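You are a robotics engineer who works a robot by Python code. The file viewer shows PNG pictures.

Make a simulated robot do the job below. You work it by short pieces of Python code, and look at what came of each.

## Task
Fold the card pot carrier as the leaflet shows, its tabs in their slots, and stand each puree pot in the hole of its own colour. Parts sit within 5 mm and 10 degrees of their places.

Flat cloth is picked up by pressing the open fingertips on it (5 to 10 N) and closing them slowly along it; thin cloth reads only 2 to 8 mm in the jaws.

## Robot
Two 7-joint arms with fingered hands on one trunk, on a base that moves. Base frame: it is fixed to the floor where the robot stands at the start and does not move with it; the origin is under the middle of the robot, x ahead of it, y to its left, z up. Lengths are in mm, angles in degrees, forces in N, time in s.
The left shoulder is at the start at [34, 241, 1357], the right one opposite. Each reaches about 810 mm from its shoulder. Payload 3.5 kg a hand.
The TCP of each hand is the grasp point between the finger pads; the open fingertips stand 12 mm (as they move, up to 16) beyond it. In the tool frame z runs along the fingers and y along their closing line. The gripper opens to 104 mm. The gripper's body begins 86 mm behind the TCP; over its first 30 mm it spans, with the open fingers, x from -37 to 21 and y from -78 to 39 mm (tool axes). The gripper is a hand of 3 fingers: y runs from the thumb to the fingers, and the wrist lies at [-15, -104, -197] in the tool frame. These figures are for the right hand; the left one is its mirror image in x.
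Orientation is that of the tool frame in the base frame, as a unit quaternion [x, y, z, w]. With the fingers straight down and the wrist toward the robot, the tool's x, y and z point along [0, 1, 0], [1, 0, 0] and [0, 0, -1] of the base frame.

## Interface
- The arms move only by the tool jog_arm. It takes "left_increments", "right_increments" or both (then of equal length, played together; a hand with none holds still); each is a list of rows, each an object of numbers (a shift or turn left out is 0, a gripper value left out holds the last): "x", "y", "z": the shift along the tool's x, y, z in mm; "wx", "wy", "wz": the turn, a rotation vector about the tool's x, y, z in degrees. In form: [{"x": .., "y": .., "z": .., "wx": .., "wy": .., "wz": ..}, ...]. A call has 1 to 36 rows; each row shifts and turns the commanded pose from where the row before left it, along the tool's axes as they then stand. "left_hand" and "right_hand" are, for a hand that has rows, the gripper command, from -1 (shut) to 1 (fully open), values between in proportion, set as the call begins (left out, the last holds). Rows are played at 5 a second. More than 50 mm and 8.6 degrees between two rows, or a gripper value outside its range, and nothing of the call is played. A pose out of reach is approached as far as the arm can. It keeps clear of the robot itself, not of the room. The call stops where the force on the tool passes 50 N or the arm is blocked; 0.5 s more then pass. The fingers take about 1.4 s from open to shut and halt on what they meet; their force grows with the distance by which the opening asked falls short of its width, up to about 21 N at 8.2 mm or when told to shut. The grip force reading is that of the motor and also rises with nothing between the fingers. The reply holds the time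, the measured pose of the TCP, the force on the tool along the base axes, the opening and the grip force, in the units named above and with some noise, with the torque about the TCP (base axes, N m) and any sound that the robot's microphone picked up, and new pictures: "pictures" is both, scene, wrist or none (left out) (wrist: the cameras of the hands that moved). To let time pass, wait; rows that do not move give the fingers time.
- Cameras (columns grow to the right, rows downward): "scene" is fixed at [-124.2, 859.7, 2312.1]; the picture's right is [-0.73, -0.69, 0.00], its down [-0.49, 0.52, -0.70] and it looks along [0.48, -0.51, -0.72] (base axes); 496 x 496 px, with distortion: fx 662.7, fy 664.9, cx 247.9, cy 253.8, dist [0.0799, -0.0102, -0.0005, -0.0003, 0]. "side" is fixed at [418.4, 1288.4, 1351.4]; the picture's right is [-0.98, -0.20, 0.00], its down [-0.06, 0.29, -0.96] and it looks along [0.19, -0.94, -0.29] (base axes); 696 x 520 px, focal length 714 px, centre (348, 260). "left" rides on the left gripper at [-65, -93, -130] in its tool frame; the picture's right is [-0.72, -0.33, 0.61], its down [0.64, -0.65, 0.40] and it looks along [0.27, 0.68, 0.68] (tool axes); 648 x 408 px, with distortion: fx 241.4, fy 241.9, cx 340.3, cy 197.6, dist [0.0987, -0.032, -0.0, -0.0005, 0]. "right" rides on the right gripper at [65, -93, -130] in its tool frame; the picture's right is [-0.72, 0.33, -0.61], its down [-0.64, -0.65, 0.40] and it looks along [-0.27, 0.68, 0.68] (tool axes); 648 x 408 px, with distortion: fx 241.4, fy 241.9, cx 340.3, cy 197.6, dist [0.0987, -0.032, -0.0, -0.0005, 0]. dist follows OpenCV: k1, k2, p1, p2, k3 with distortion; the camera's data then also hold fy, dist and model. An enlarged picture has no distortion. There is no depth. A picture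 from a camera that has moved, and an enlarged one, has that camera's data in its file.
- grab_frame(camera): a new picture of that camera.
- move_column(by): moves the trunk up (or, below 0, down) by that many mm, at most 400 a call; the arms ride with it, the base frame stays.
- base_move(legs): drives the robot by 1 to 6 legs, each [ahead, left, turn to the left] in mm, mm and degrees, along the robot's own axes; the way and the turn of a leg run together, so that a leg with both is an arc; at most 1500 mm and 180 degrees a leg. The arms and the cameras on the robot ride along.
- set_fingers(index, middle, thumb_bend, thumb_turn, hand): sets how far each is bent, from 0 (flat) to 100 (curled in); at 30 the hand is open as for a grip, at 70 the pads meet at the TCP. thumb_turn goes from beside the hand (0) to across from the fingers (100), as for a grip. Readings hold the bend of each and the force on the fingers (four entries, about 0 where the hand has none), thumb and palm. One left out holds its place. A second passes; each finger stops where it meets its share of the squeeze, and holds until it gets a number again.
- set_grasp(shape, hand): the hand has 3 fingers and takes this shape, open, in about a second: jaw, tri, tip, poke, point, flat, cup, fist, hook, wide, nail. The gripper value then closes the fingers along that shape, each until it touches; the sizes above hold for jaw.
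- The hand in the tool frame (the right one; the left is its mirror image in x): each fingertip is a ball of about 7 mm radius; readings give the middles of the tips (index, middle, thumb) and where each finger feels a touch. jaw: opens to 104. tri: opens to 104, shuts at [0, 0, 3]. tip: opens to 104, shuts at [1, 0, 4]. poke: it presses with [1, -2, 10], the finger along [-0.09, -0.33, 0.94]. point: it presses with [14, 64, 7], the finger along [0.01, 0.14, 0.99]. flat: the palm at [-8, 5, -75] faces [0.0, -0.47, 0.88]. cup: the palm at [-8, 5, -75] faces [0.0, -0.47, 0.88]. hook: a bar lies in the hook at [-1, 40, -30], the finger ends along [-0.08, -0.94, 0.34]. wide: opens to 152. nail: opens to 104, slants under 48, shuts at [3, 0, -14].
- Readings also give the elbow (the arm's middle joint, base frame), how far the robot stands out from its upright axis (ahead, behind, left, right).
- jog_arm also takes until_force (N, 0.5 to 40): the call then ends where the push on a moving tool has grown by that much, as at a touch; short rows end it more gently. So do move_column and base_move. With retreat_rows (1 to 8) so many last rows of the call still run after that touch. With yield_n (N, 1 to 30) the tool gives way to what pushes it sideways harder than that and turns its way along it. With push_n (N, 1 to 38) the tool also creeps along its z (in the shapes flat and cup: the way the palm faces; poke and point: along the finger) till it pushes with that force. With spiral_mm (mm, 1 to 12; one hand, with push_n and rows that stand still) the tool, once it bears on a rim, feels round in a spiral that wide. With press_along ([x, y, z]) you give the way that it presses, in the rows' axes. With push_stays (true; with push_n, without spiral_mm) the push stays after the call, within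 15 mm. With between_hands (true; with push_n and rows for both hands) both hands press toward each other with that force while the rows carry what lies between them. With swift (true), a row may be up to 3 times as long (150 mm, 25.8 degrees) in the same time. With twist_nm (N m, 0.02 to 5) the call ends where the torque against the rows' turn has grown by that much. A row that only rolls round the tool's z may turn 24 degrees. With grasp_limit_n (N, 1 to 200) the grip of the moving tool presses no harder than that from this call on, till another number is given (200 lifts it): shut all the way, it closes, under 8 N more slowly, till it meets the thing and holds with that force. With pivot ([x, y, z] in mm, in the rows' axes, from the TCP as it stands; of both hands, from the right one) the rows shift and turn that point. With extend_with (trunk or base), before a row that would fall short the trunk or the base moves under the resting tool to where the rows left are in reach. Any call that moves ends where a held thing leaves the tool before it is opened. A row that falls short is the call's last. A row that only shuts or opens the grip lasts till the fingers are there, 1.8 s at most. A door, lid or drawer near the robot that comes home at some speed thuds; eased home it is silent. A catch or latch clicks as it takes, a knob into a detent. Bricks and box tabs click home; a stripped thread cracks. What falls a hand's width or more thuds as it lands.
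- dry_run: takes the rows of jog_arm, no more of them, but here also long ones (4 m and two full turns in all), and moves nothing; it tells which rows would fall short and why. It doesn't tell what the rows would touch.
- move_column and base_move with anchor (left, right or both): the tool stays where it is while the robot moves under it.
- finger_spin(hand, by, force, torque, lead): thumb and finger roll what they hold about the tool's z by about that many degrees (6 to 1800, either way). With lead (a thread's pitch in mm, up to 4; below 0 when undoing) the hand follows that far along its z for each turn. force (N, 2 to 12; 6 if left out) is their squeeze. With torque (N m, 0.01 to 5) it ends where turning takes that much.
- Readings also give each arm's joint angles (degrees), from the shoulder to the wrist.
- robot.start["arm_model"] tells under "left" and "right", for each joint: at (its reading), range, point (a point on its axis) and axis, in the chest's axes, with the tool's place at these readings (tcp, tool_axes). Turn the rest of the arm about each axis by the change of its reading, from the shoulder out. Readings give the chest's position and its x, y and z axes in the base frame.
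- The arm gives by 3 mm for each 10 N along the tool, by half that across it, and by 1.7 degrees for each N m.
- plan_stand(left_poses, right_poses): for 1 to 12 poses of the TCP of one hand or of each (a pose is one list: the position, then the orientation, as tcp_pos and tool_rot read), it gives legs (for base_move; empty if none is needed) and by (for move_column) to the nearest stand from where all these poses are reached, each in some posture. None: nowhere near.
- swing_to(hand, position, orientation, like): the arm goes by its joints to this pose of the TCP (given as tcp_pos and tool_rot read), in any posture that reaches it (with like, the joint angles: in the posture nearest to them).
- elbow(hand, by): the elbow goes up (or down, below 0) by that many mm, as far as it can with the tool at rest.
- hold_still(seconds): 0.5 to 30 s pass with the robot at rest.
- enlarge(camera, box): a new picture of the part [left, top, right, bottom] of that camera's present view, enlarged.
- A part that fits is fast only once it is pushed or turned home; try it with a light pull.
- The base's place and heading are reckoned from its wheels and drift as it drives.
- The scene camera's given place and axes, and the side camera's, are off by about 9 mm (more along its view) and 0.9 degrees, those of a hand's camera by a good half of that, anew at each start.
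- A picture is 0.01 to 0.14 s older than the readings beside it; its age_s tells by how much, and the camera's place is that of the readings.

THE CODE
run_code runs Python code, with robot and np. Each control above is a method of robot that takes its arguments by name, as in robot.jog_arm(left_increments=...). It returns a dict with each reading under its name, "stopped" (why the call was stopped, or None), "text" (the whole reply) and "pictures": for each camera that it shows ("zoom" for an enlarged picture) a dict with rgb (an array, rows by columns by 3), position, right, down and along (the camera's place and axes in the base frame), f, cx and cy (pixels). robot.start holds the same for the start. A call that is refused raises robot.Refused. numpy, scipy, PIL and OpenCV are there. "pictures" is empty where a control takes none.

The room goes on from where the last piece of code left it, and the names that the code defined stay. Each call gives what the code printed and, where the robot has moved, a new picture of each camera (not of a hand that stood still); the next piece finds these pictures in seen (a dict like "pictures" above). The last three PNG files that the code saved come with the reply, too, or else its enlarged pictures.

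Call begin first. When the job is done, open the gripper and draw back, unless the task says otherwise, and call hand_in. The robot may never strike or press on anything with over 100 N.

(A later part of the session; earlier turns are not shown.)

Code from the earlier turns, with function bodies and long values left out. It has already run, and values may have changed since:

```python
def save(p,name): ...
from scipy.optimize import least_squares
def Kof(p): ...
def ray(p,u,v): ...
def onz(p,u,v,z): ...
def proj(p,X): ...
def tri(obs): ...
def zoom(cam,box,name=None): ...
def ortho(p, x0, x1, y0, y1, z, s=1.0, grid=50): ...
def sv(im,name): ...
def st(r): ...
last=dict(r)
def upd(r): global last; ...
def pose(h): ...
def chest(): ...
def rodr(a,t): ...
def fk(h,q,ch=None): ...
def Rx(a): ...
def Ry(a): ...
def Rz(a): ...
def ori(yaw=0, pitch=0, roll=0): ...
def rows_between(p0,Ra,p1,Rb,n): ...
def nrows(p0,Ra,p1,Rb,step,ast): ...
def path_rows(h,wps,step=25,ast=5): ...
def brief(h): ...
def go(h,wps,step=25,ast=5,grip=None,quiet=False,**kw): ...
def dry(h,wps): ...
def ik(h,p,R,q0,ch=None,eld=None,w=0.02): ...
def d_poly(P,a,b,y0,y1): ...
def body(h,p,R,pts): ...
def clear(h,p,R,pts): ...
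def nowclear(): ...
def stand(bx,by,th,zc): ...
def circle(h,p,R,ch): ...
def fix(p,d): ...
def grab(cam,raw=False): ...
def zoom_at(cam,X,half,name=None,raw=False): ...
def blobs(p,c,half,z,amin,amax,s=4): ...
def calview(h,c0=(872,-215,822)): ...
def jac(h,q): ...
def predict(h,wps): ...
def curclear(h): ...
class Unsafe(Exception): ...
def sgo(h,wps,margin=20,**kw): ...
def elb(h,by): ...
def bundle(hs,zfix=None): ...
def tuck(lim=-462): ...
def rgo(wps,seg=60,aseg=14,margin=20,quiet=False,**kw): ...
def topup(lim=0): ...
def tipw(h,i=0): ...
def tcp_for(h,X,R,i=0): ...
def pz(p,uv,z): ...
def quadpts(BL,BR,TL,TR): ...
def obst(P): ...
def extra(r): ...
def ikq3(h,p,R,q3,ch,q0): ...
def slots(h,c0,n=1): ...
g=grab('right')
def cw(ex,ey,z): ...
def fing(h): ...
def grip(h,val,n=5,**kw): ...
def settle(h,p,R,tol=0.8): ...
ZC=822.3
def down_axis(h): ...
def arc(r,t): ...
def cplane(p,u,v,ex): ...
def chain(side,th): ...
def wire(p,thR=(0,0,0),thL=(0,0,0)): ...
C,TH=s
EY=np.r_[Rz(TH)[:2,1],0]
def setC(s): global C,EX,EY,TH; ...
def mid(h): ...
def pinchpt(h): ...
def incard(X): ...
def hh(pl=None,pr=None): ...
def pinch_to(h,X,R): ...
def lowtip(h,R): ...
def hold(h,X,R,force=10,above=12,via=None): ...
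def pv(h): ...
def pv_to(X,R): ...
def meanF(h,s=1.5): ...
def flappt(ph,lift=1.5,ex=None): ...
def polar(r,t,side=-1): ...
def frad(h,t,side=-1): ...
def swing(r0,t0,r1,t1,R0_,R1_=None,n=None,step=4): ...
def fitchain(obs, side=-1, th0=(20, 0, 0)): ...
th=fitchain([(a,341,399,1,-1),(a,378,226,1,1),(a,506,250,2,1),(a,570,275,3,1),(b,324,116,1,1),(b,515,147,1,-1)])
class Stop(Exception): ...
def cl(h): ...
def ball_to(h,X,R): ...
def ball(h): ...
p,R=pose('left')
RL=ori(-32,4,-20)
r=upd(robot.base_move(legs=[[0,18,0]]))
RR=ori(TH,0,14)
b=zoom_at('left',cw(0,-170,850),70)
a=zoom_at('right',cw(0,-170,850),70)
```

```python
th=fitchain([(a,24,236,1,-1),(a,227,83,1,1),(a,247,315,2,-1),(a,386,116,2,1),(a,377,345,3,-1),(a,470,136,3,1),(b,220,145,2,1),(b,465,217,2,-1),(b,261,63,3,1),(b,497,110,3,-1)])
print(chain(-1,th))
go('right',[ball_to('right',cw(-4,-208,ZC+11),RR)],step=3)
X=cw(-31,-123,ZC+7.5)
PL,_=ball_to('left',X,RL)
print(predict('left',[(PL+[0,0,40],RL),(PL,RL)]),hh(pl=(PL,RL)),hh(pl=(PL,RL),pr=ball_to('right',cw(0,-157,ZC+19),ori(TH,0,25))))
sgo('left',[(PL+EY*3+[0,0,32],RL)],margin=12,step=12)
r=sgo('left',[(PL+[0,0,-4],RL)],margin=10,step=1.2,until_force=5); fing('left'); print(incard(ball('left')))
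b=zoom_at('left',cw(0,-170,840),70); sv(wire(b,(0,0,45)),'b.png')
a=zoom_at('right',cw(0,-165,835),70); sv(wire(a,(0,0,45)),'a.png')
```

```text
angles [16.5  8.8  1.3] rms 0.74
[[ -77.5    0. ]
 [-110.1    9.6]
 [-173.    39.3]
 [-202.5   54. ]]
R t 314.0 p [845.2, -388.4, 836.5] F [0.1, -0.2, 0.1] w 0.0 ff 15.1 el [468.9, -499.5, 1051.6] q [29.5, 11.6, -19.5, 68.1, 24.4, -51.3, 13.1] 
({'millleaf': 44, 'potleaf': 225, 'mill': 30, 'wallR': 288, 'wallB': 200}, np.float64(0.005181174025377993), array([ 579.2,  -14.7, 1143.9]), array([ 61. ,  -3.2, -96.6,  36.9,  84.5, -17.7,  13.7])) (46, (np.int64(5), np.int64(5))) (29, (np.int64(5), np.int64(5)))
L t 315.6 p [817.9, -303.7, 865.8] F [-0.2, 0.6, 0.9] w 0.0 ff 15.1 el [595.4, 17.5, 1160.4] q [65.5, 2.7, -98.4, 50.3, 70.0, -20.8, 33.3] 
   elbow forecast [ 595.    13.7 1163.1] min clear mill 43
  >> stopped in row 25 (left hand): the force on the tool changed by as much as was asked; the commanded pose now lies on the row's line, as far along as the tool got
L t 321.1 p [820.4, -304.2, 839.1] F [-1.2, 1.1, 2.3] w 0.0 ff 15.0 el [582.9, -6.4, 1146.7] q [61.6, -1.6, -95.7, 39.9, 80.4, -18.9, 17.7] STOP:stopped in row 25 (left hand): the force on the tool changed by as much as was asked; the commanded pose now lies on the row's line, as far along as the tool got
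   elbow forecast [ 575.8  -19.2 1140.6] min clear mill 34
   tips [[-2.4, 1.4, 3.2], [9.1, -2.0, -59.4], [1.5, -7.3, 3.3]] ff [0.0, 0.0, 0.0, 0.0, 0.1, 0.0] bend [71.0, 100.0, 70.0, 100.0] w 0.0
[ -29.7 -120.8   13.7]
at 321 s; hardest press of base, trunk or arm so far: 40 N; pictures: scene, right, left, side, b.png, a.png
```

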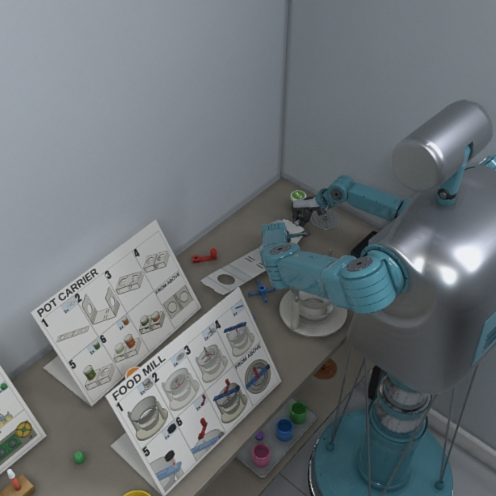

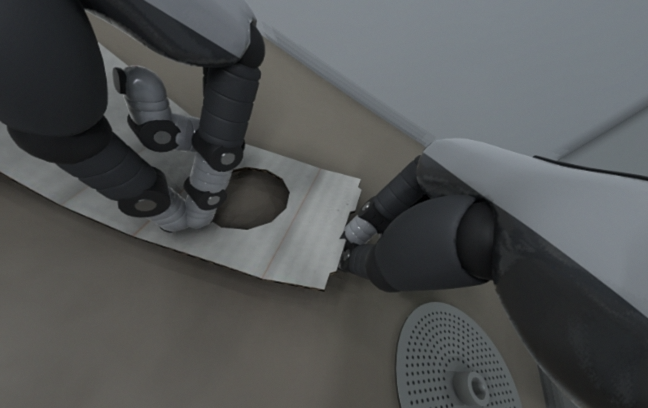

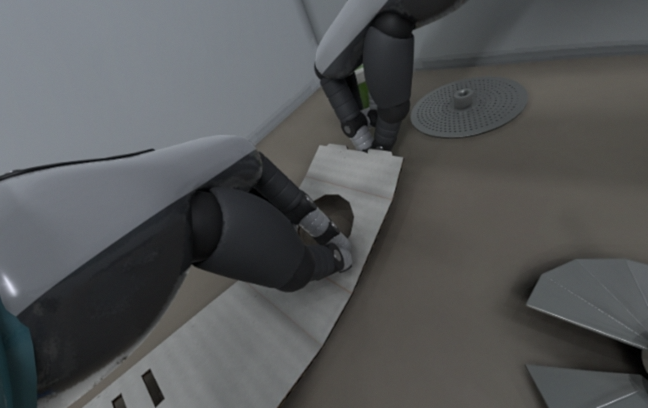

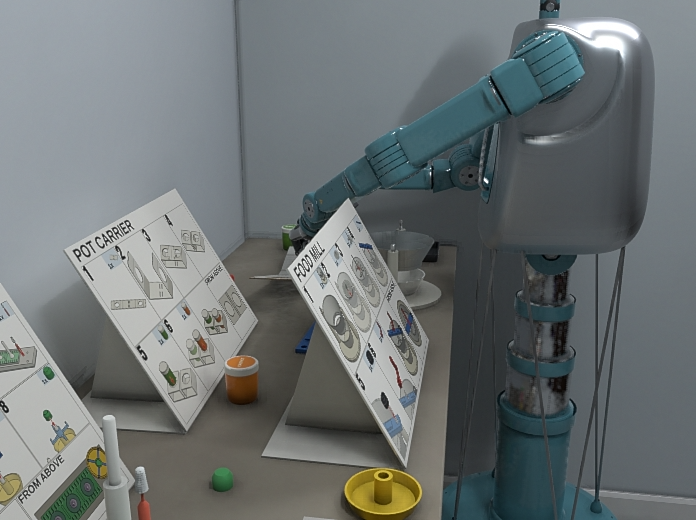

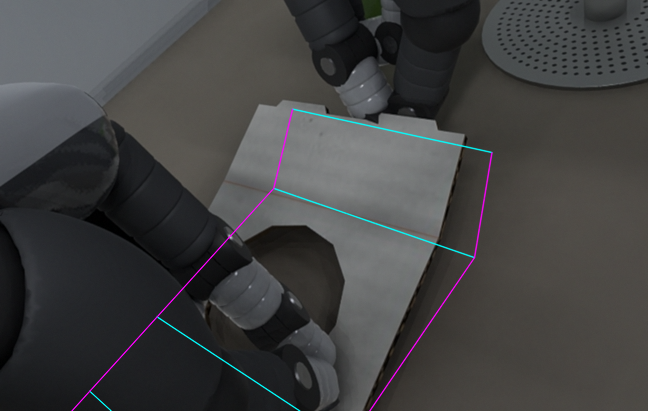

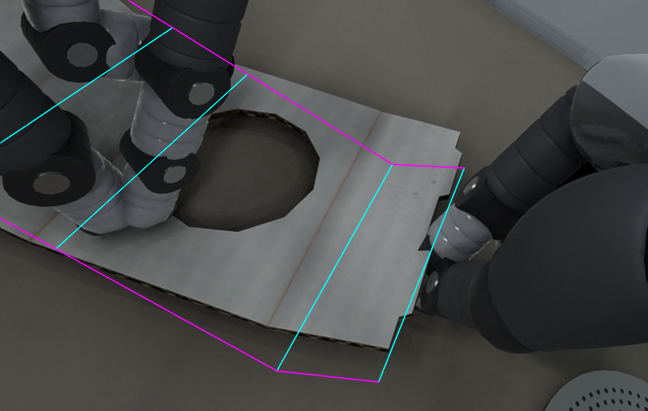

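```python
def T(*o): X,e=tri(list(o)); return incard(X),max(e)
print('h3 far',T((a,381,111),(b,224,181)),'h3 near',T((a,270,323),(b,438,239)),'end far',T((a,459,131),(b,259,105)),'end near',T((a,388,345),(b,464,134)))
p,R=pose('left')
X=cw(-33,-135,ZC+7.5)
PL,_=ball_to('left',X,RL)
print(predict('left',[(PL,RL)]),hh(pl=(PL,RL)),hh(pl=(PL,RL),pr=ball_to('right',cw(0,-157,ZC+19),ori(TH,0,25))))
sgo('left',[(p+[0,0,22],RL),(PL+[0,0,32],RL)],margin=10,step=4)
b=zoom_at('left',cw(0,-150,840),70); sv(wire(b,th),'b.png')
a=zoom_at('right',cw(0,-150,835),70); sv(wire(a,th),'a.png')
```

```text
h3 far (array([  50.7, -165.7,   17.7]), 0.4) h3 near (array([ -41.9, -172.2,   17. ]), 0.3) end far (array([  49.7, -195. ,   31.7]), 0.4) end near (array([ -37.4, -200.8,   32.3]), 0.1)
({'millleaf': 71, 'potleaf': 237, 'mill': 29, 'wallR': 276, 'wallB': 202}, np.float64(0.001981816113660551), array([ 574. ,  -29.2, 1142. ]), array([ 60. ,  -6. , -93.8,  33.3,  84.2, -18.6,  11.1])) (35, (np.int64(5), np.int64(5))) (20, (np.int64(5), np.int64(5)))
L t 325.7 p [815.9, -317.6, 864.5] F [-1.1, 0.3, -1.1] w 0.0 ff 14.7 el [592.4, 1.8, 1159.0] q [64.7, -0.1, -97.2, 47.5, 69.0, -21.5, 33.2] 
   elbow forecast [ 591.5   -1.6 1160.8] min clear mill 49
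at 326 s; hardest press of base, trunk or arm so far: 40 N; pictures: scene, left, side, b.png, a.png
```

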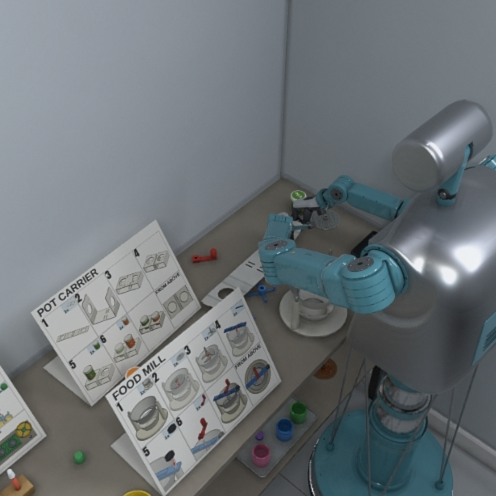

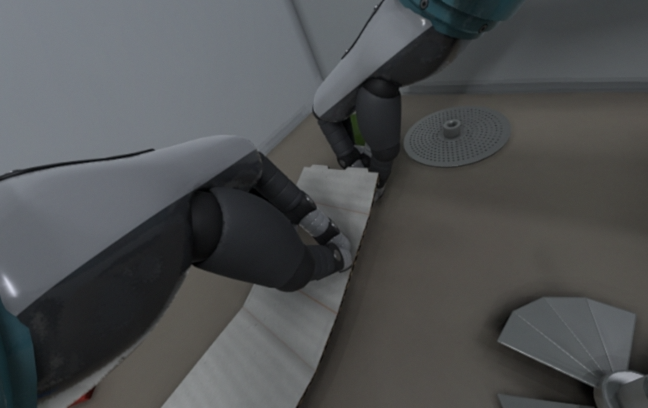

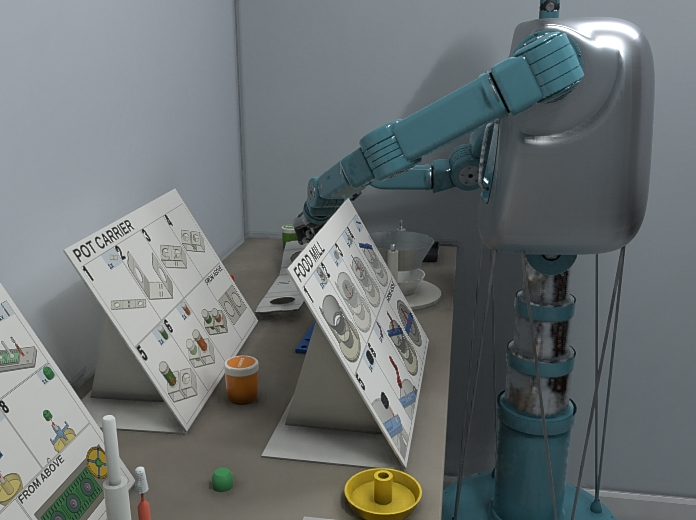

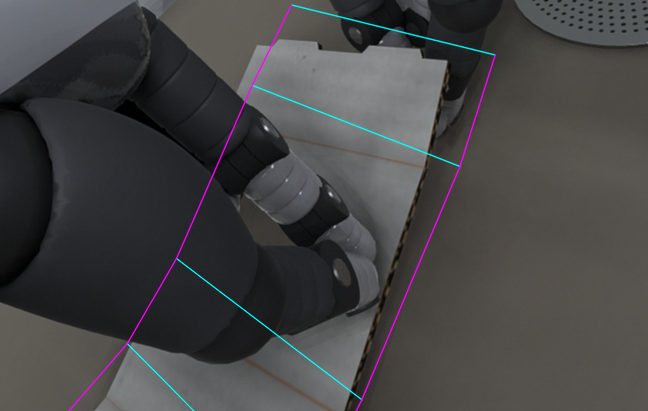

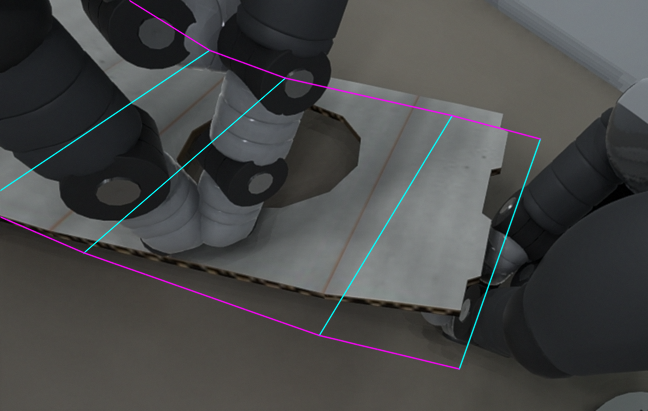

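```python
def fitall(obs,side=-1,th0=(20,0,0),prior=0.02,setit=True):
    W=[46.25,46.25,46.25,43.3]
    C0,T0=C.copy(),TH
    def f(x):
        ch=chain(side,x[3:]); e=[]; R2=Rz(x[2])[:2,:2]
        for p,u,v,i,sg in obs:
            X=np.r_[x[:2]+R2@np.array([sg*W[i],ch[i,0]]),ZC+ch[i,1]]; o,r_=ray(p,u,v); D=X-o; e+=list(D-r_*(D@r_))
        return np.r_[e,prior*(x[3:]-th0)]
    s=least_squares(f,np.r_[C0,T0,th0]); print('C',s.x[:2],'TH',s.x[2].round(1),'angles',s.x[3:],'rms',np.sqrt(np.mean(s.fun[:-3]**2)).round(2))
    if setit: setC((s.x[:2],s.x[2]))
    return s.x[3:]
th=fitall([(a,50,226,1,-1),(a,324,291,2,-1),(a,418,96,2,1),(a,460,310,3,-1),(a,501,114,3,1),(b,423,168,2,-1),(b,446,60,3,-1),(b,256,46,3,1)],th0=(16,9,2))
print(chain(-1,th),incard(ball('left')),incard(ball('right')))
sv(wire(b,th),'b.png'); sv(wire(a,th),'a.png'); sv(wire(grab('left'),th),'c.png')
```

```text
C [ 829.5 -174.3] TH 9.8 angles [ 30.6 -18.    7.7] rms 1.42
[[ -77.5    0. ]
 [-106.8   17.3]
 [-174.6   32.4]
 [-205.6   43.8]] [ -40.8 -138.3   39.1] [ -22.2 -214.7   10.9]
at 328 s; hardest press of base, trunk or arm so far: 40 N; pictures: b.png, a.png, c.png
```

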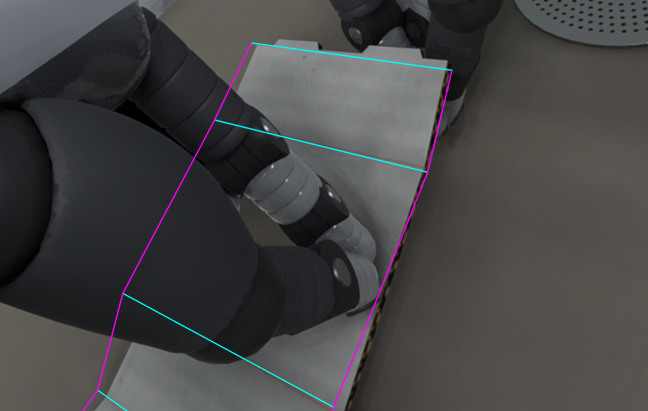

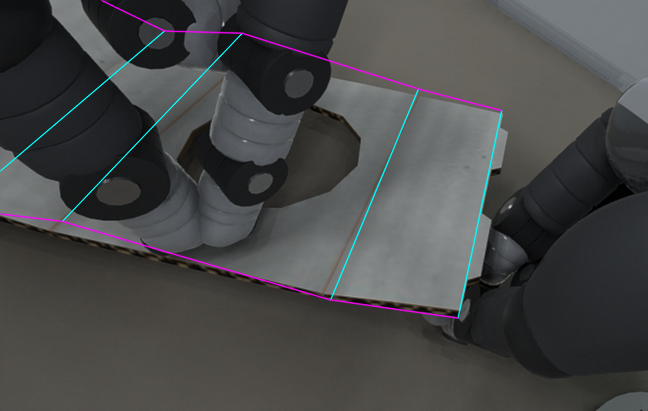

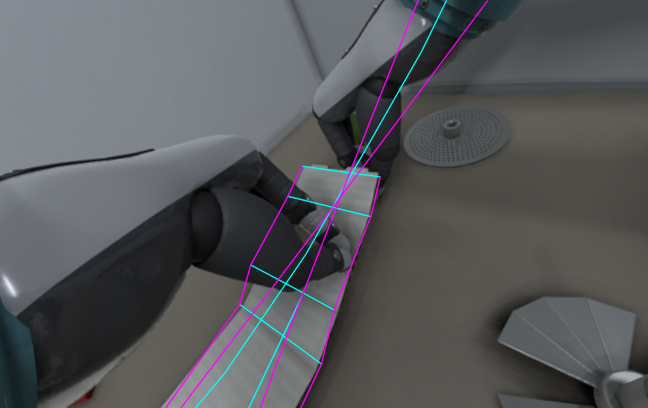

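```python
zoom('scene',[190,240,290,320],'a.png'); zoom('side',[240,250,330,330],'b.png'); zoom('left',[60,250,330,408],'c.png');
```

```text
at 331 s; hardest press of base, trunk or arm so far: 40 N; pictures: a.png, b.png, c.png
```

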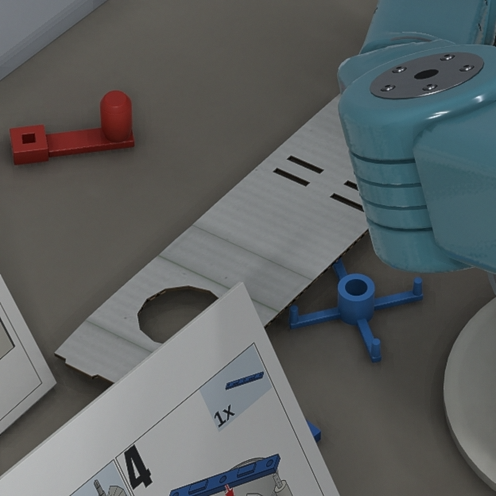

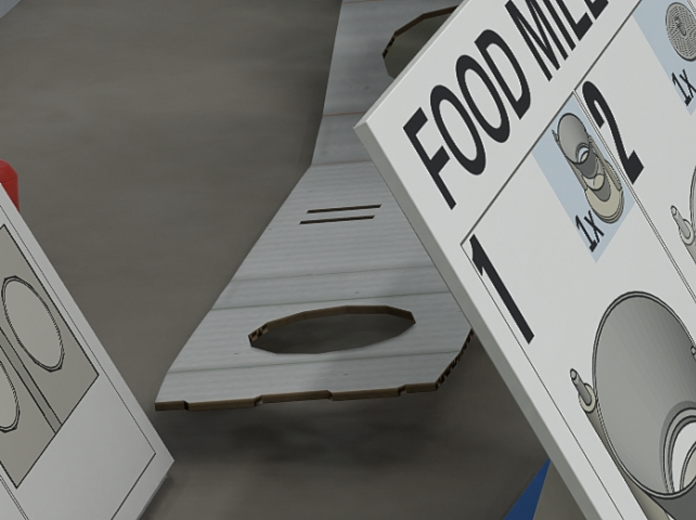

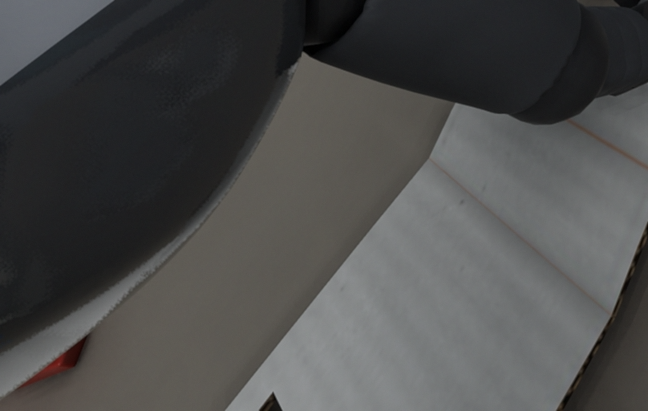

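```python
A=tri([(a,324,291),(b,423,168)]);B=tri([(a,460,310),(b,446,60)]);D=tri([(a,501,114),(b,256,46)]); print(A,B,D)
d=D[0]-B[0]; print('yaw of end',np.degrees(np.arctan2(d[1],d[0])),'roll',np.degrees(np.arcsin(d[2]/np.linalg.norm(d))))
e=B[0]-A[0]; print(e)
setC(((838,-174),6.0))
print(incard(A[0]),incard(B[0]),incard(D[0]),incard(ball('left')),incard(ball('right')))
```

```text
(array([ 811.7, -352. ,  860.5]), [0.2, 0.2]) (array([ 820.2, -382.2,  872.7]), [0.2, 0.2]) (array([ 907. , -370.4,  864. ]), [0.5, 0.5])
yaw of end 7.73651812747948 roll -5.703671706910829
[  8.5 -30.2  12.2]
[ -44.8 -174.2   38.2] [ -39.5 -205.2   50.4] [  48.1 -202.6   41.7] [ -40.1 -140.1   39.1] [ -16.5 -215.1   10.9]
at 331 s; hardest press of base, trunk or arm so far: 40 N; pictures: none, as the robot has not moved
```

```python
setC(((834,-174),8.0))
print(incard(A[0]),incard(B[0]),incard(D[0]),incard(ball('left')),incard(ball('right')))
p,R=pose('left')
P1,_=ball_to('left',cw(-33,-135,ZC+42),RL); P2,_=ball_to('left',cw(-34,-137,ZC+3),RL)
sgo('left',[(P1,RL)],margin=10,step=3,quiet=True)
r=sgo('left',[(P2,RL)],margin=10,step=1.2,until_force=7); fing('left'); print(incard(ball('left')))
r=upd(robot.jog_arm(left_increments=[{}]*6,push_n=9,push_stays=True,press_along=down_axis('left'))); extra(r); print(incard(ball('left')),last['right_force'])
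b=zoom_at('left',cw(0,-165,840),70); sv(wire(b,(0,0,45)),'b.png')
a=zoom_at('right',cw(0,-165,835),70); sv(wire(a,(0,0,45)),'a.png')
```

```text
[ -46.9 -173.1   38.2] [ -42.7 -204.3   50.4] [  44.9 -204.7   41.7] [ -41.  -139.2   39.1] [ -20.  -215.    10.9]
  >> stopped in row 27 (left hand): the force on the tool changed by as much as was asked; the commanded pose now lies on the row's line, as far along as the tool got
L t 339.6 p [822.9, -314.7, 842.8] F [-0.2, 1.6, 3.7] w 0.0 ff 14.9 el [575.2, -23.9, 1142.7] q [59.8, -4.6, -89.9, 35.4, 79.4, -20.6, 12.5] STOP:stopped in row 27 (left hand): the force on the tool changed by as much as was asked; the commanded pose now lies on the row's line, as far along as the tool got
   elbow forecast [ 569.2  -39.2 1139.1] min clear mill 37
   tips [[-2.4, 1.4, 3.2], [8.9, -3.8, -53.5], [2.6, -7.9, 3.2]] ff [0.0, 0.0, 0.1, 0.0, 0.0, 0.1] bend [70.0, 97.0, 70.0, 100.0] w 0.0
[ -33.6 -136.7   17.2]
  >> left_mean force: [-1.9, 0.88, 7.36]
  >> left_still pressing with: 9
  >> right_mean force: [0.76, -0.94, -1.52]
[ -32.2 -136.3   14.8] [1.3, -0.6, -1.2]
at 342 s; hardest press of base, trunk or arm so far: 40 N; pictures: scene, left, side, b.png, a.png
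```

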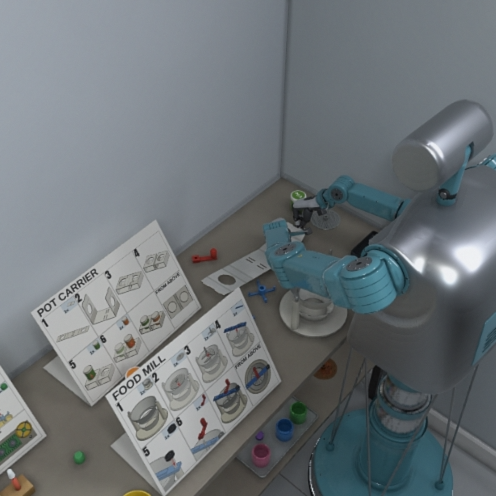

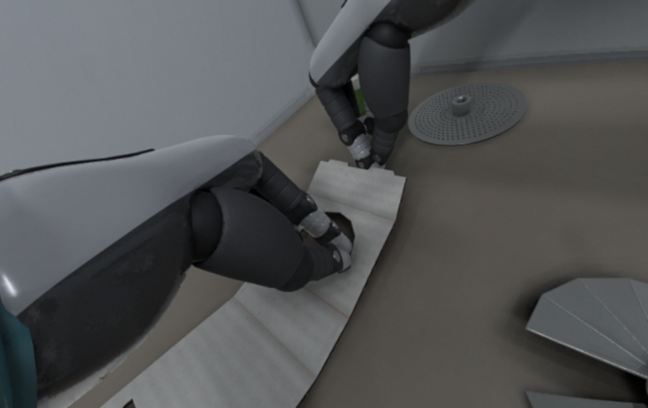

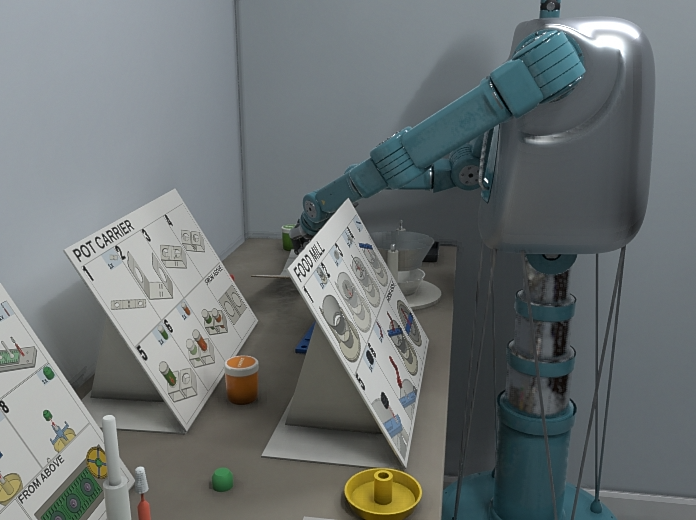

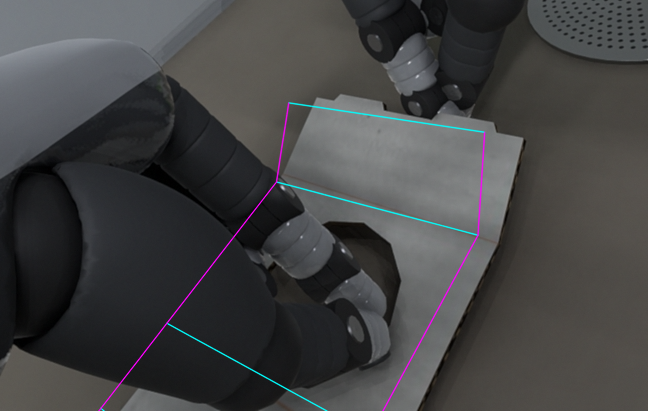

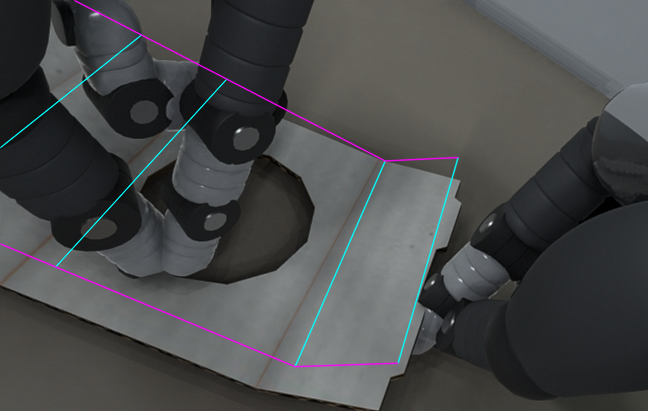

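```python
def frame_from(near,far,ey):
    d=far-near; t=np.degrees(np.arctan2(d[1],d[0])); m=(near+far)/2
    c=m[:2]-Rz(t)[:2,:2]@np.array([0,ey]); setC((c,t)); print('C',C,'TH',round(TH,1),'width',np.linalg.norm(d).round(1),'z',near[2]-ZC,far[2]-ZC)
N=tri([(a,258,388),(b,497,244)]);F_=tri([(a,385,161),(b,283,180)]); print(N,F_)
frame_from(N[0],F_[0],-181)
print('end',T((a,459,181),(b,316,98)),T((a,381,408),(b,523,138)),'h2 near',cplane(a,2,287,-46.25))
print('L',incard(tipw('left',0)),incard(tipw('left',2)),'R',incard(tipw('right',0)),incard(tipw('right',2)))
zoom('scene',[190,230,300,320],'c.png');
```

```text
(array([ 800.1, -354.1,  832.3]), [0.2, 0.2]) (array([ 900.6, -347.5,  825.1]), [1.1, 1.1])
C [ 838.5 -170.2] TH 3.8 width 100.9 z 10.034889752553681 2.841005237596846
end (array([  39.6, -207.6,   25.5]), 0.2) (array([ -46.3, -210.3,   24.4]), 0.1) h2 near [-101.8  -24.6]
L [ -24.4 -146.1   15.7] [ -29.2 -137.6   13.9] R [ -14.4 -213.4   13.8] [  -5.3 -225.4   11.2]
at 344 s; hardest press of base, trunk or arm so far: 40 N; pictures: c.png
```

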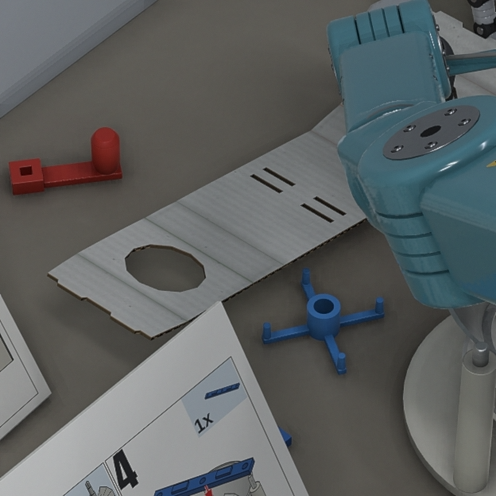

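```python
t=5.6; m=N[0][:2]+46.25*Rz(t)[:2,0]; setC((m-Rz(t)[:2,:2]@np.array([0,-181]),t)); print(C)
r=upd(robot.jog_arm(left_increments=[{}]*6,push_n=14,push_stays=True,press_along=down_axis('left'))); extra(r)
print('L',incard(tipw('left',0)),incard(tipw('left',2)),'R',incard(tipw('right',0)),incard(tipw('right',2)),last['right_fingertips'])
def idx_to(h,X,R): return (tcp_for(h,X,R,0),R)
RR=ori(TH-3,0,18)
print(hh(pr=idx_to('right',cw(-18,-190,ZC+25),RR)))
tuck()
r=sgo('right',[idx_to('right',cw(-16,-205,ZC+16),ori(TH-3,0,15)),idx_to('right',cw(-18,-198,ZC+21),ori(TH-3,0,17)),idx_to('right',cw(-18,-190,ZC+24),RR)],step=1.5,ast=1,margin=8,until_force=8)
PV=cl('right'); meanF('right')
b=zoom_at('left',cw(0,-170,840),70,'b.png')
a=zoom_at('right',cw(0,-165,835),70); sv(wire(a,(0,0,90)),'a.png')
```

```text
[ 828.5 -169.5]
  >> left_mean force: [-4.44, 1.38, 11.49]
  >> left_still pressing with: 14
  >> right_mean force: [1.39, -1.35, -1.83]
L [ -20.  -148.2   11.9] [ -22.7 -140.2   11.3] R [ -11.7 -215.9   13.8] [  -5.8 -226.1   12.3] [[2.9, -4.9, 0.8], [-8.9, -1.9, -56.7], [-6.9, 1.8, -0.1]]
(23, (np.int64(5), np.int64(5)))
  >> left_still pressing with: 14
R t 352.1 p [836.3, -364.9, 846.5] F [0.3, -2.4, -1.1] w 0.0 ff 14.5 el [462.6, -496.4, 1048.9] q [28.5, 11.2, -19.6, 70.7, 28.2, -52.4, 12.4] 
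   elbow forecast [ 456.2 -468.  1043.2] min clear wallR 34
   meanF card [-0.3 -1.9 -1.5] other [-4.1, 0.7, 13.6] pv [ -12.9 -196.2   24.2]
at 354 s; hardest press of base, trunk or arm so far: 40 N; pictures: scene, right, left, side, b.png, a.png
```

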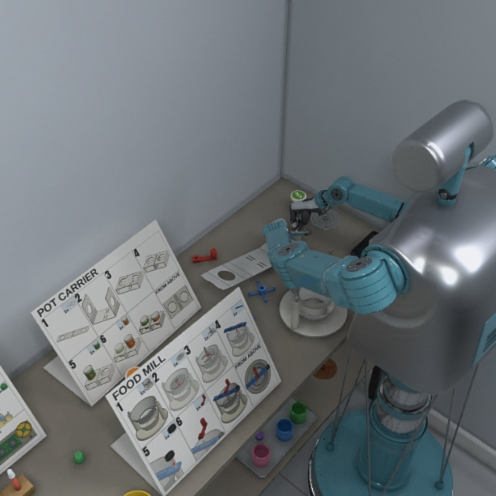

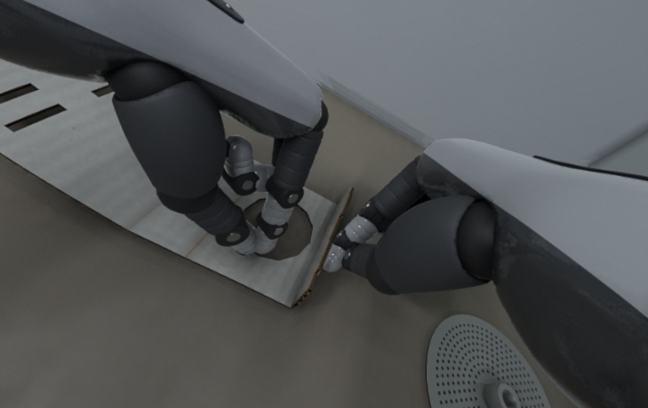

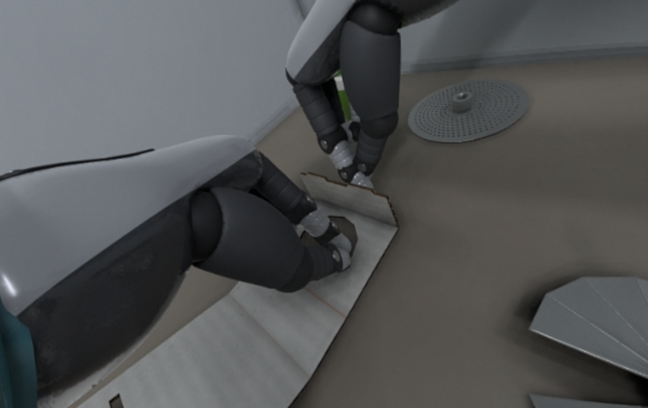

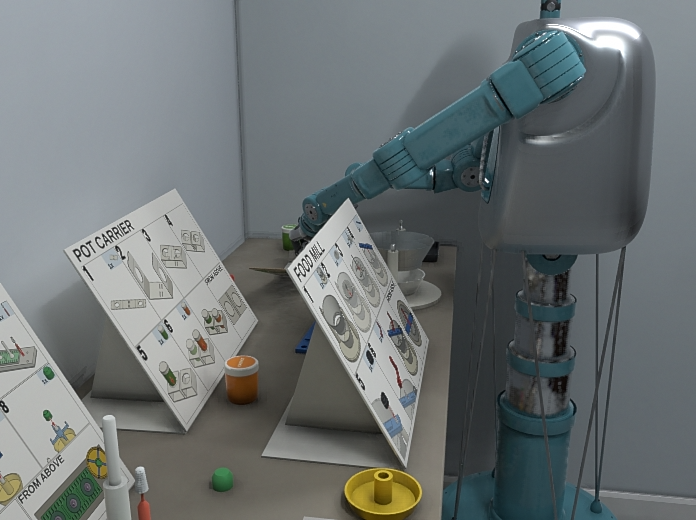

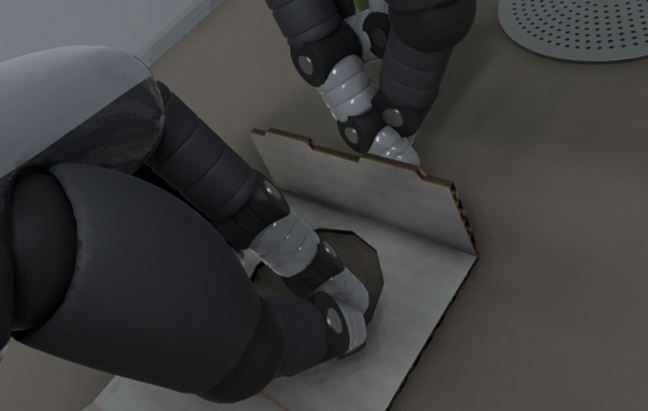

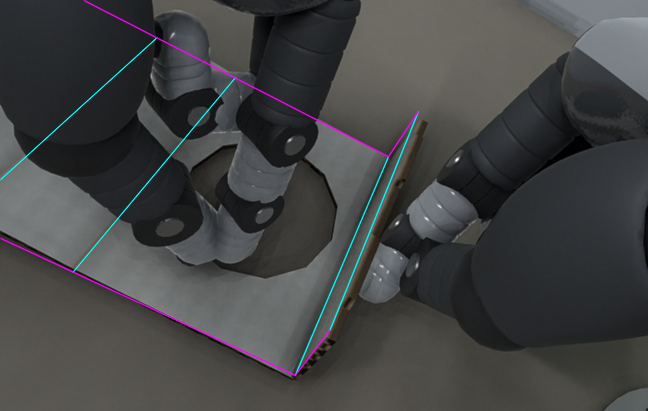

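```python
RR2=ori(TH-3,0,22)
print(hh(pr=idx_to('right',cw(-18,-177,ZC+24),RR2)))
r=sgo('right',[idx_to('right',cw(-18,-184,ZC+24.5),ori(TH-3,0,20)),idx_to('right',cw(-18,-177,ZC+24),RR2)],step=1.5,ast=1,margin=8,until_force=6)
meanF('right')
a=zoom_at('right',cw(0,-165,835),70); sv(wire(a,(0,0,120)),'a.png')
r=sgo('right',[idx_to('right',cw(-18,-190,ZC+26),RR2),idx_to('right',cw(-18,-208,ZC+26),RR)],step=3,ast=1,margin=8)
upd(robot.hold_still(seconds=2))
a2=zoom_at('right',cw(0,-170,835),60); sv(wire(a2,(0,0,90)),'b.png')
b2=zoom_at('left',cw(0,-175,840),60); sv(wire(b2,(0,0,90)),'c.png')
```

```text
(22, (np.int64(5), np.int64(5)))
  >> left_still pressing with: 14
R t 356.1 p [834.6, -351.3, 846.1] F [1.5, -2.9, 0.6] w 0.0 ff 15.5 el [469.2, -504.4, 1053.9] q [29.3, 13.1, -23.6, 69.6, 33.8, -49.0, 14.9] 
   elbow forecast [ 461.  -492.4 1047.4] min clear wallR 26
   meanF card [ 0.4 -3.2  0.4] other [-4.1, 1.3, 13.1] pv [ -13.1 -182.5   23.5]
  >> left_still pressing with: 14
R t 361.0 p [839.2, -379.7, 844.7] F [-0.3, 0.6, -0.8] w 0.0 ff 14.9 el [465.0, -515.7, 1055.3] q [30.0, 15.2, -23.6, 69.0, 32.8, -49.5, 13.5] 
   elbow forecast [ 464.6 -517.8 1055.1] min clear wallR 15
at 363 s; hardest press of base, trunk or arm so far: 40 N; pictures: scene, right, side, a.png, b.png, c.png
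```

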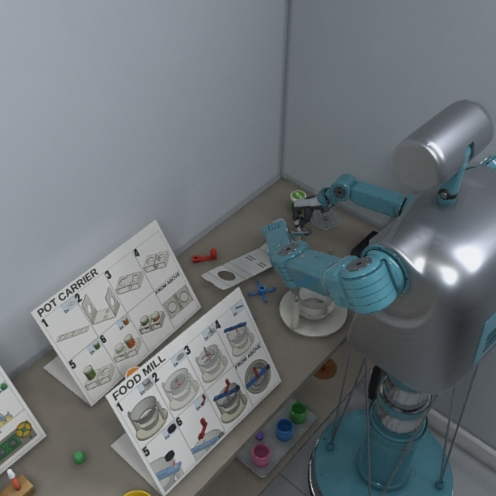

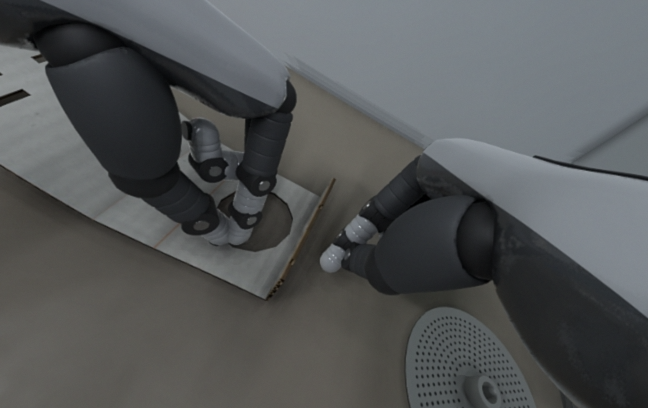

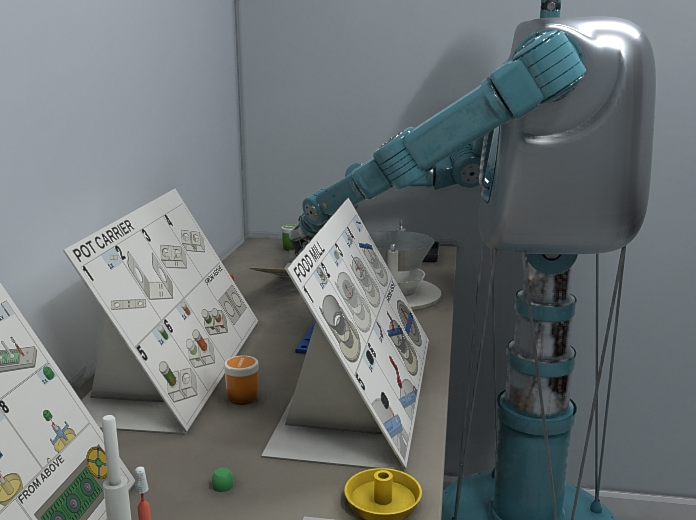

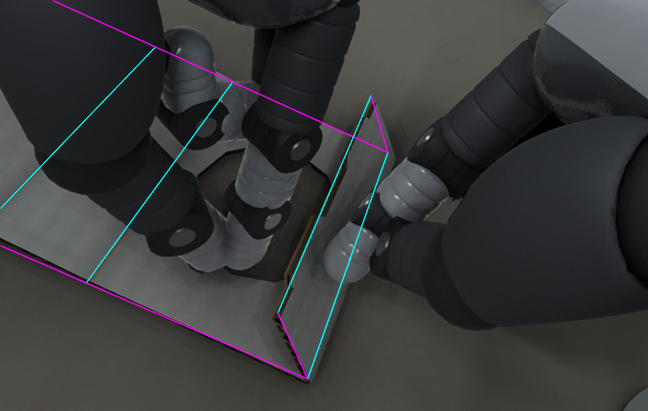

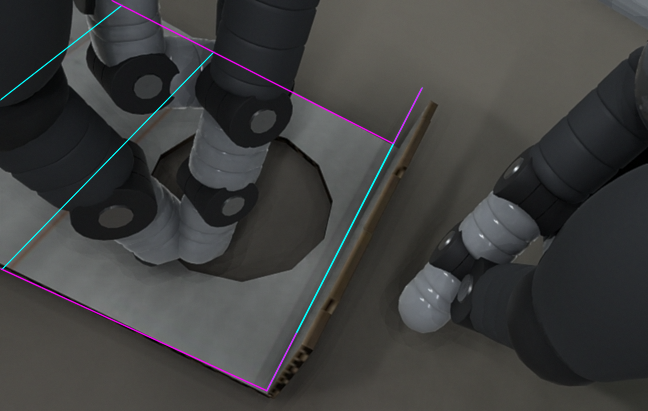

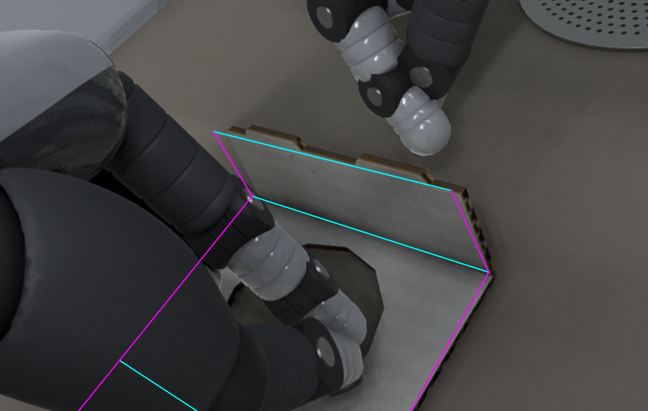

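```python
tuck()
r=sgo('right',[idx_to('right',cw(-18,-190,ZC+25),RR),idx_to('right',cw(-18,-180,ZC+24.5),ori(TH-3,0,20))],step=3,ast=1,margin=8,quiet=True)
r=sgo('right',[idx_to('right',cw(-18,-174,ZC+23.3),ori(TH-3,0,20))],step=1.2,ast=1,margin=8,until_force=5)
meanF('right',1)
a=zoom_at('right',cw(0,-165,835),70); sv(wire(a,(0,0,126)),'a.png')
r=sgo('right',[idx_to('right',cw(-18,-188,ZC+28),ori(TH-3,0,17)),idx_to('right',cw(-18,-203,ZC+28),ori(TH-3,0,12))],step=3,ast=1,margin=8)
upd(robot.hold_still(seconds=2))
a2=zoom_at('right',cw(0,-170,835),60); sv(wire(a2,(0,0,90)),'b.png')
b2=zoom_at('left',cw(0,-175,840),60); sv(wire(b2,(0,0,90)),'c.png')
```

```text
>> left_still pressing with: 14
  >> left_still pressing with: 14
R t 368.0 p [833.4, -349.5, 843.9] F [0.4, -2.7, 1.2] w 0.0 ff 15.5 el [468.5, -502.3, 1054.6] q [29.2, 12.8, -24.7, 70.1, 30.6, -49.4, 16.8] 
   elbow forecast [ 464.4 -501.3 1052.6] min clear wallR 29
   meanF card [ 0.5 -3.3  1.4] other [-0.5, 1.3, 13.2] pv [ -14.4 -180.6   21.5]
  >> left_still pressing with: 14
R t 371.8 p [837.7, -374.5, 848.8] F [-0.5, -1.0, 0.5] w 0.0 ff 15.1 el [467.1, -508.2, 1054.6] q [30.0, 14.1, -26.0, 72.1, 23.8, -52.8, 18.7] 
   elbow forecast [ 466.5 -510.  1056.1] min clear wallR 23
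at 374 s; hardest press of base, trunk or arm so far: 40 N; pictures: scene, right, side, a.png, b.png, c.png
```

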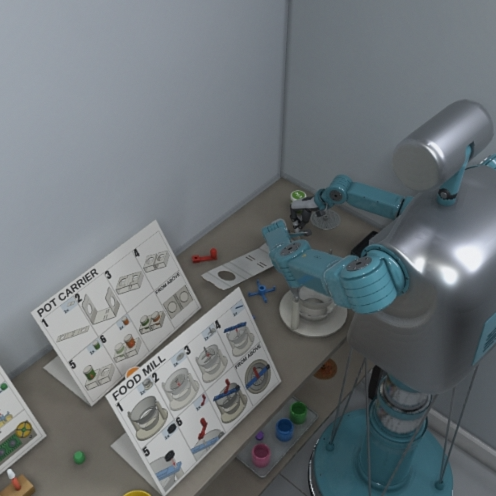

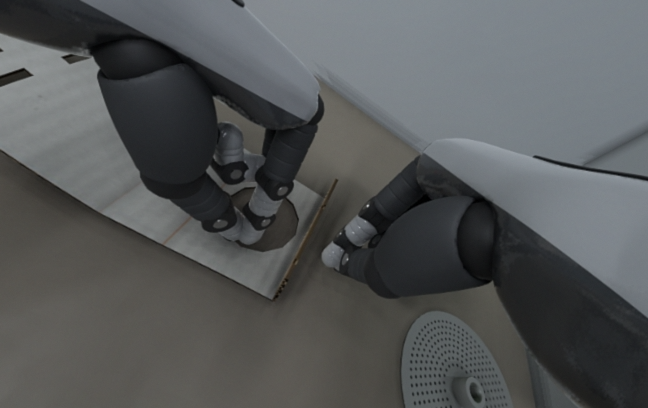

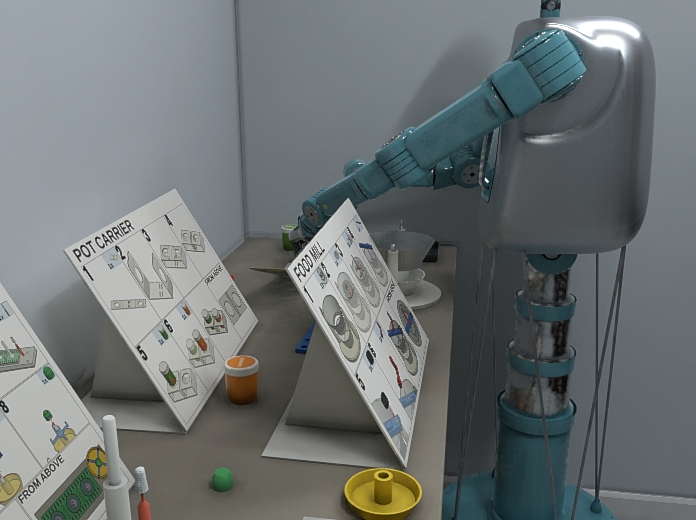

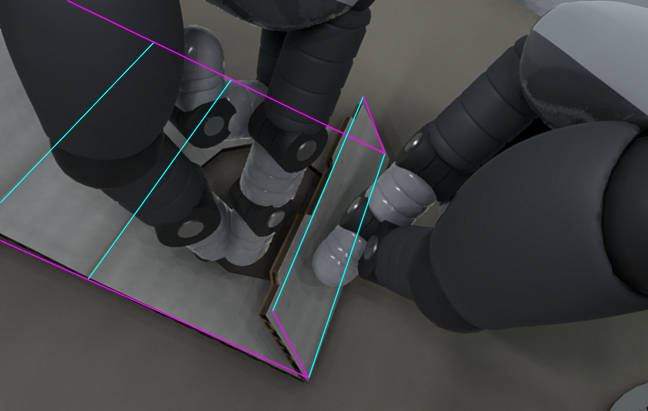

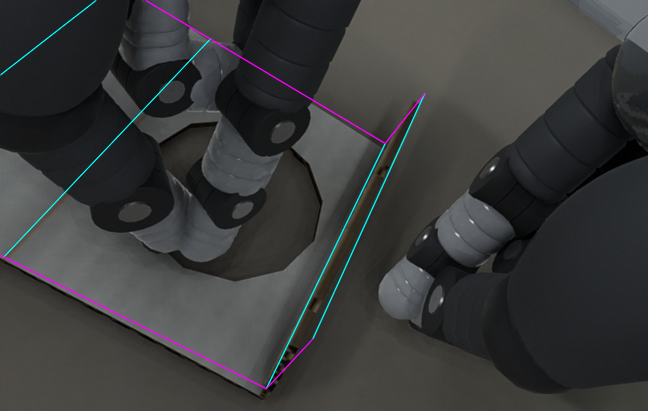

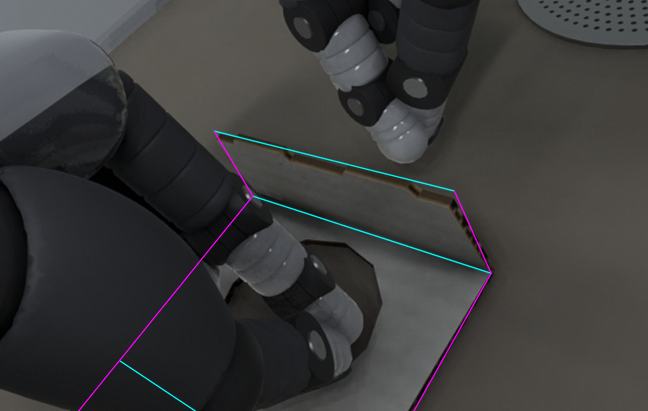

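```python
p,R=pose('right')
sgo('right',[(p+[0,0,45],R),(p+[-10,5,90],ori(0,0,0))],margin=8); tuck()
grip('right',0.3,n=2); r=upd(robot.set_grasp(shape='jaw',hand='right'))
r=upd(robot.jog_arm(left_increments=[{}]*5,push_n=4,press_along=down_axis('left'))); extra(r)
p,R=pose('left'); X=ball('left')
R2=ori(-32,8,-20); P2,_=ball_to('left',X+[26,2,0],R2)
print(predict('left',[(P2,R2)]))
r=sgo('left',[(P2,R2)],step=2,ast=1,margin=10,push_n=4,press_along=down_axis('left'))
print(ball('left')-X)
zoom('scene',[190,230,300,320],'c.png'); g=grab('right'); sv(ortho(g,740,960,-420,-120,ZC,3,20),'a.png')
```

```text
>> left_still pressing with: 14
R t 377.5 p [828.5, -368.8, 937.8] F [-1.1, -0.4, -0.8] w 0.0 ff 14.9 el [482.8, -505.9, 1064.1] q [33.6, 13.7, -30.2, 90.3, 9.4, -77.1, 28.6] 
   elbow forecast [ 481.7 -507.5 1065.5] min clear wallR 25
  >> left_mean force: [-0.95, 0.6, 14.1]
  >> left_still pressing with: 14
  >> right_mean force: [-0.1, 0.22, 0.03]
R t 379.7 p [828.0, -368.9, 938.1] F [0.0, -0.4, 0.1] w 70.3 ff 0.0 el [469.6, -468.7, 1050.8] q [29.8, 5.5, -19.7, 90.4, 2.6, -78.3, 18.5] 
   tips [[-0.2, 41.2, 3.6], [-8.5, -4.3, -47.0], [-0.7, -41.9, 3.2]] ff [0.0, 0.0, 0.0, 0.0, 0.1, 0.0] bend [43.0, 93.0, 43.0, 100.0] w 70.3
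  >> left_mean force: [0.46, -1.38, 5.68]
  >> right_mean force: [-0.26, 0.02, 0.18]
({'millleaf': 104, 'potleaf': 227, 'mill': 28, 'wallR': 282, 'wallB': 187}, np.float64(11.605964567052155), array([ 557.5,  -88.4, 1154.9]), array([ 56.1, -12.6, -75.2,  16.9,  96.6, -19.3, -22.1]))
Traceback (most recent call last):
  File "code73", line 9, in <module>
    r=sgo('left',[(P2,R2)],step=2,ast=1,margin=10,push_n=4,press_along=down_axis('left'))
  File "code18", line 26, in sgo
    if min(w.values())<margin or err>6: raise Unsafe(f'{h} forecast {w} err {err:.1f} elbow {el} q {q}')
                                        ^^^^^^^^^^^^^^^^^^^^^^^^^^^^^^^^^^^^^^^^^^^^^^^^^^^^^^^^^^^^^^^^
Unsafe: left forecast {'millleaf': 104, 'potleaf': 227, 'mill': 28, 'wallR': 282, 'wallB': 187} err 11.6 elbow [ 557.5  -88.4 1154.9] q [ 56.1 -12.6 -75.2  16.9  96.6 -19.3 -22.1]
at 382 s; hardest press of base, trunk or arm so far: 40 N; pictures: scene, right, side
```

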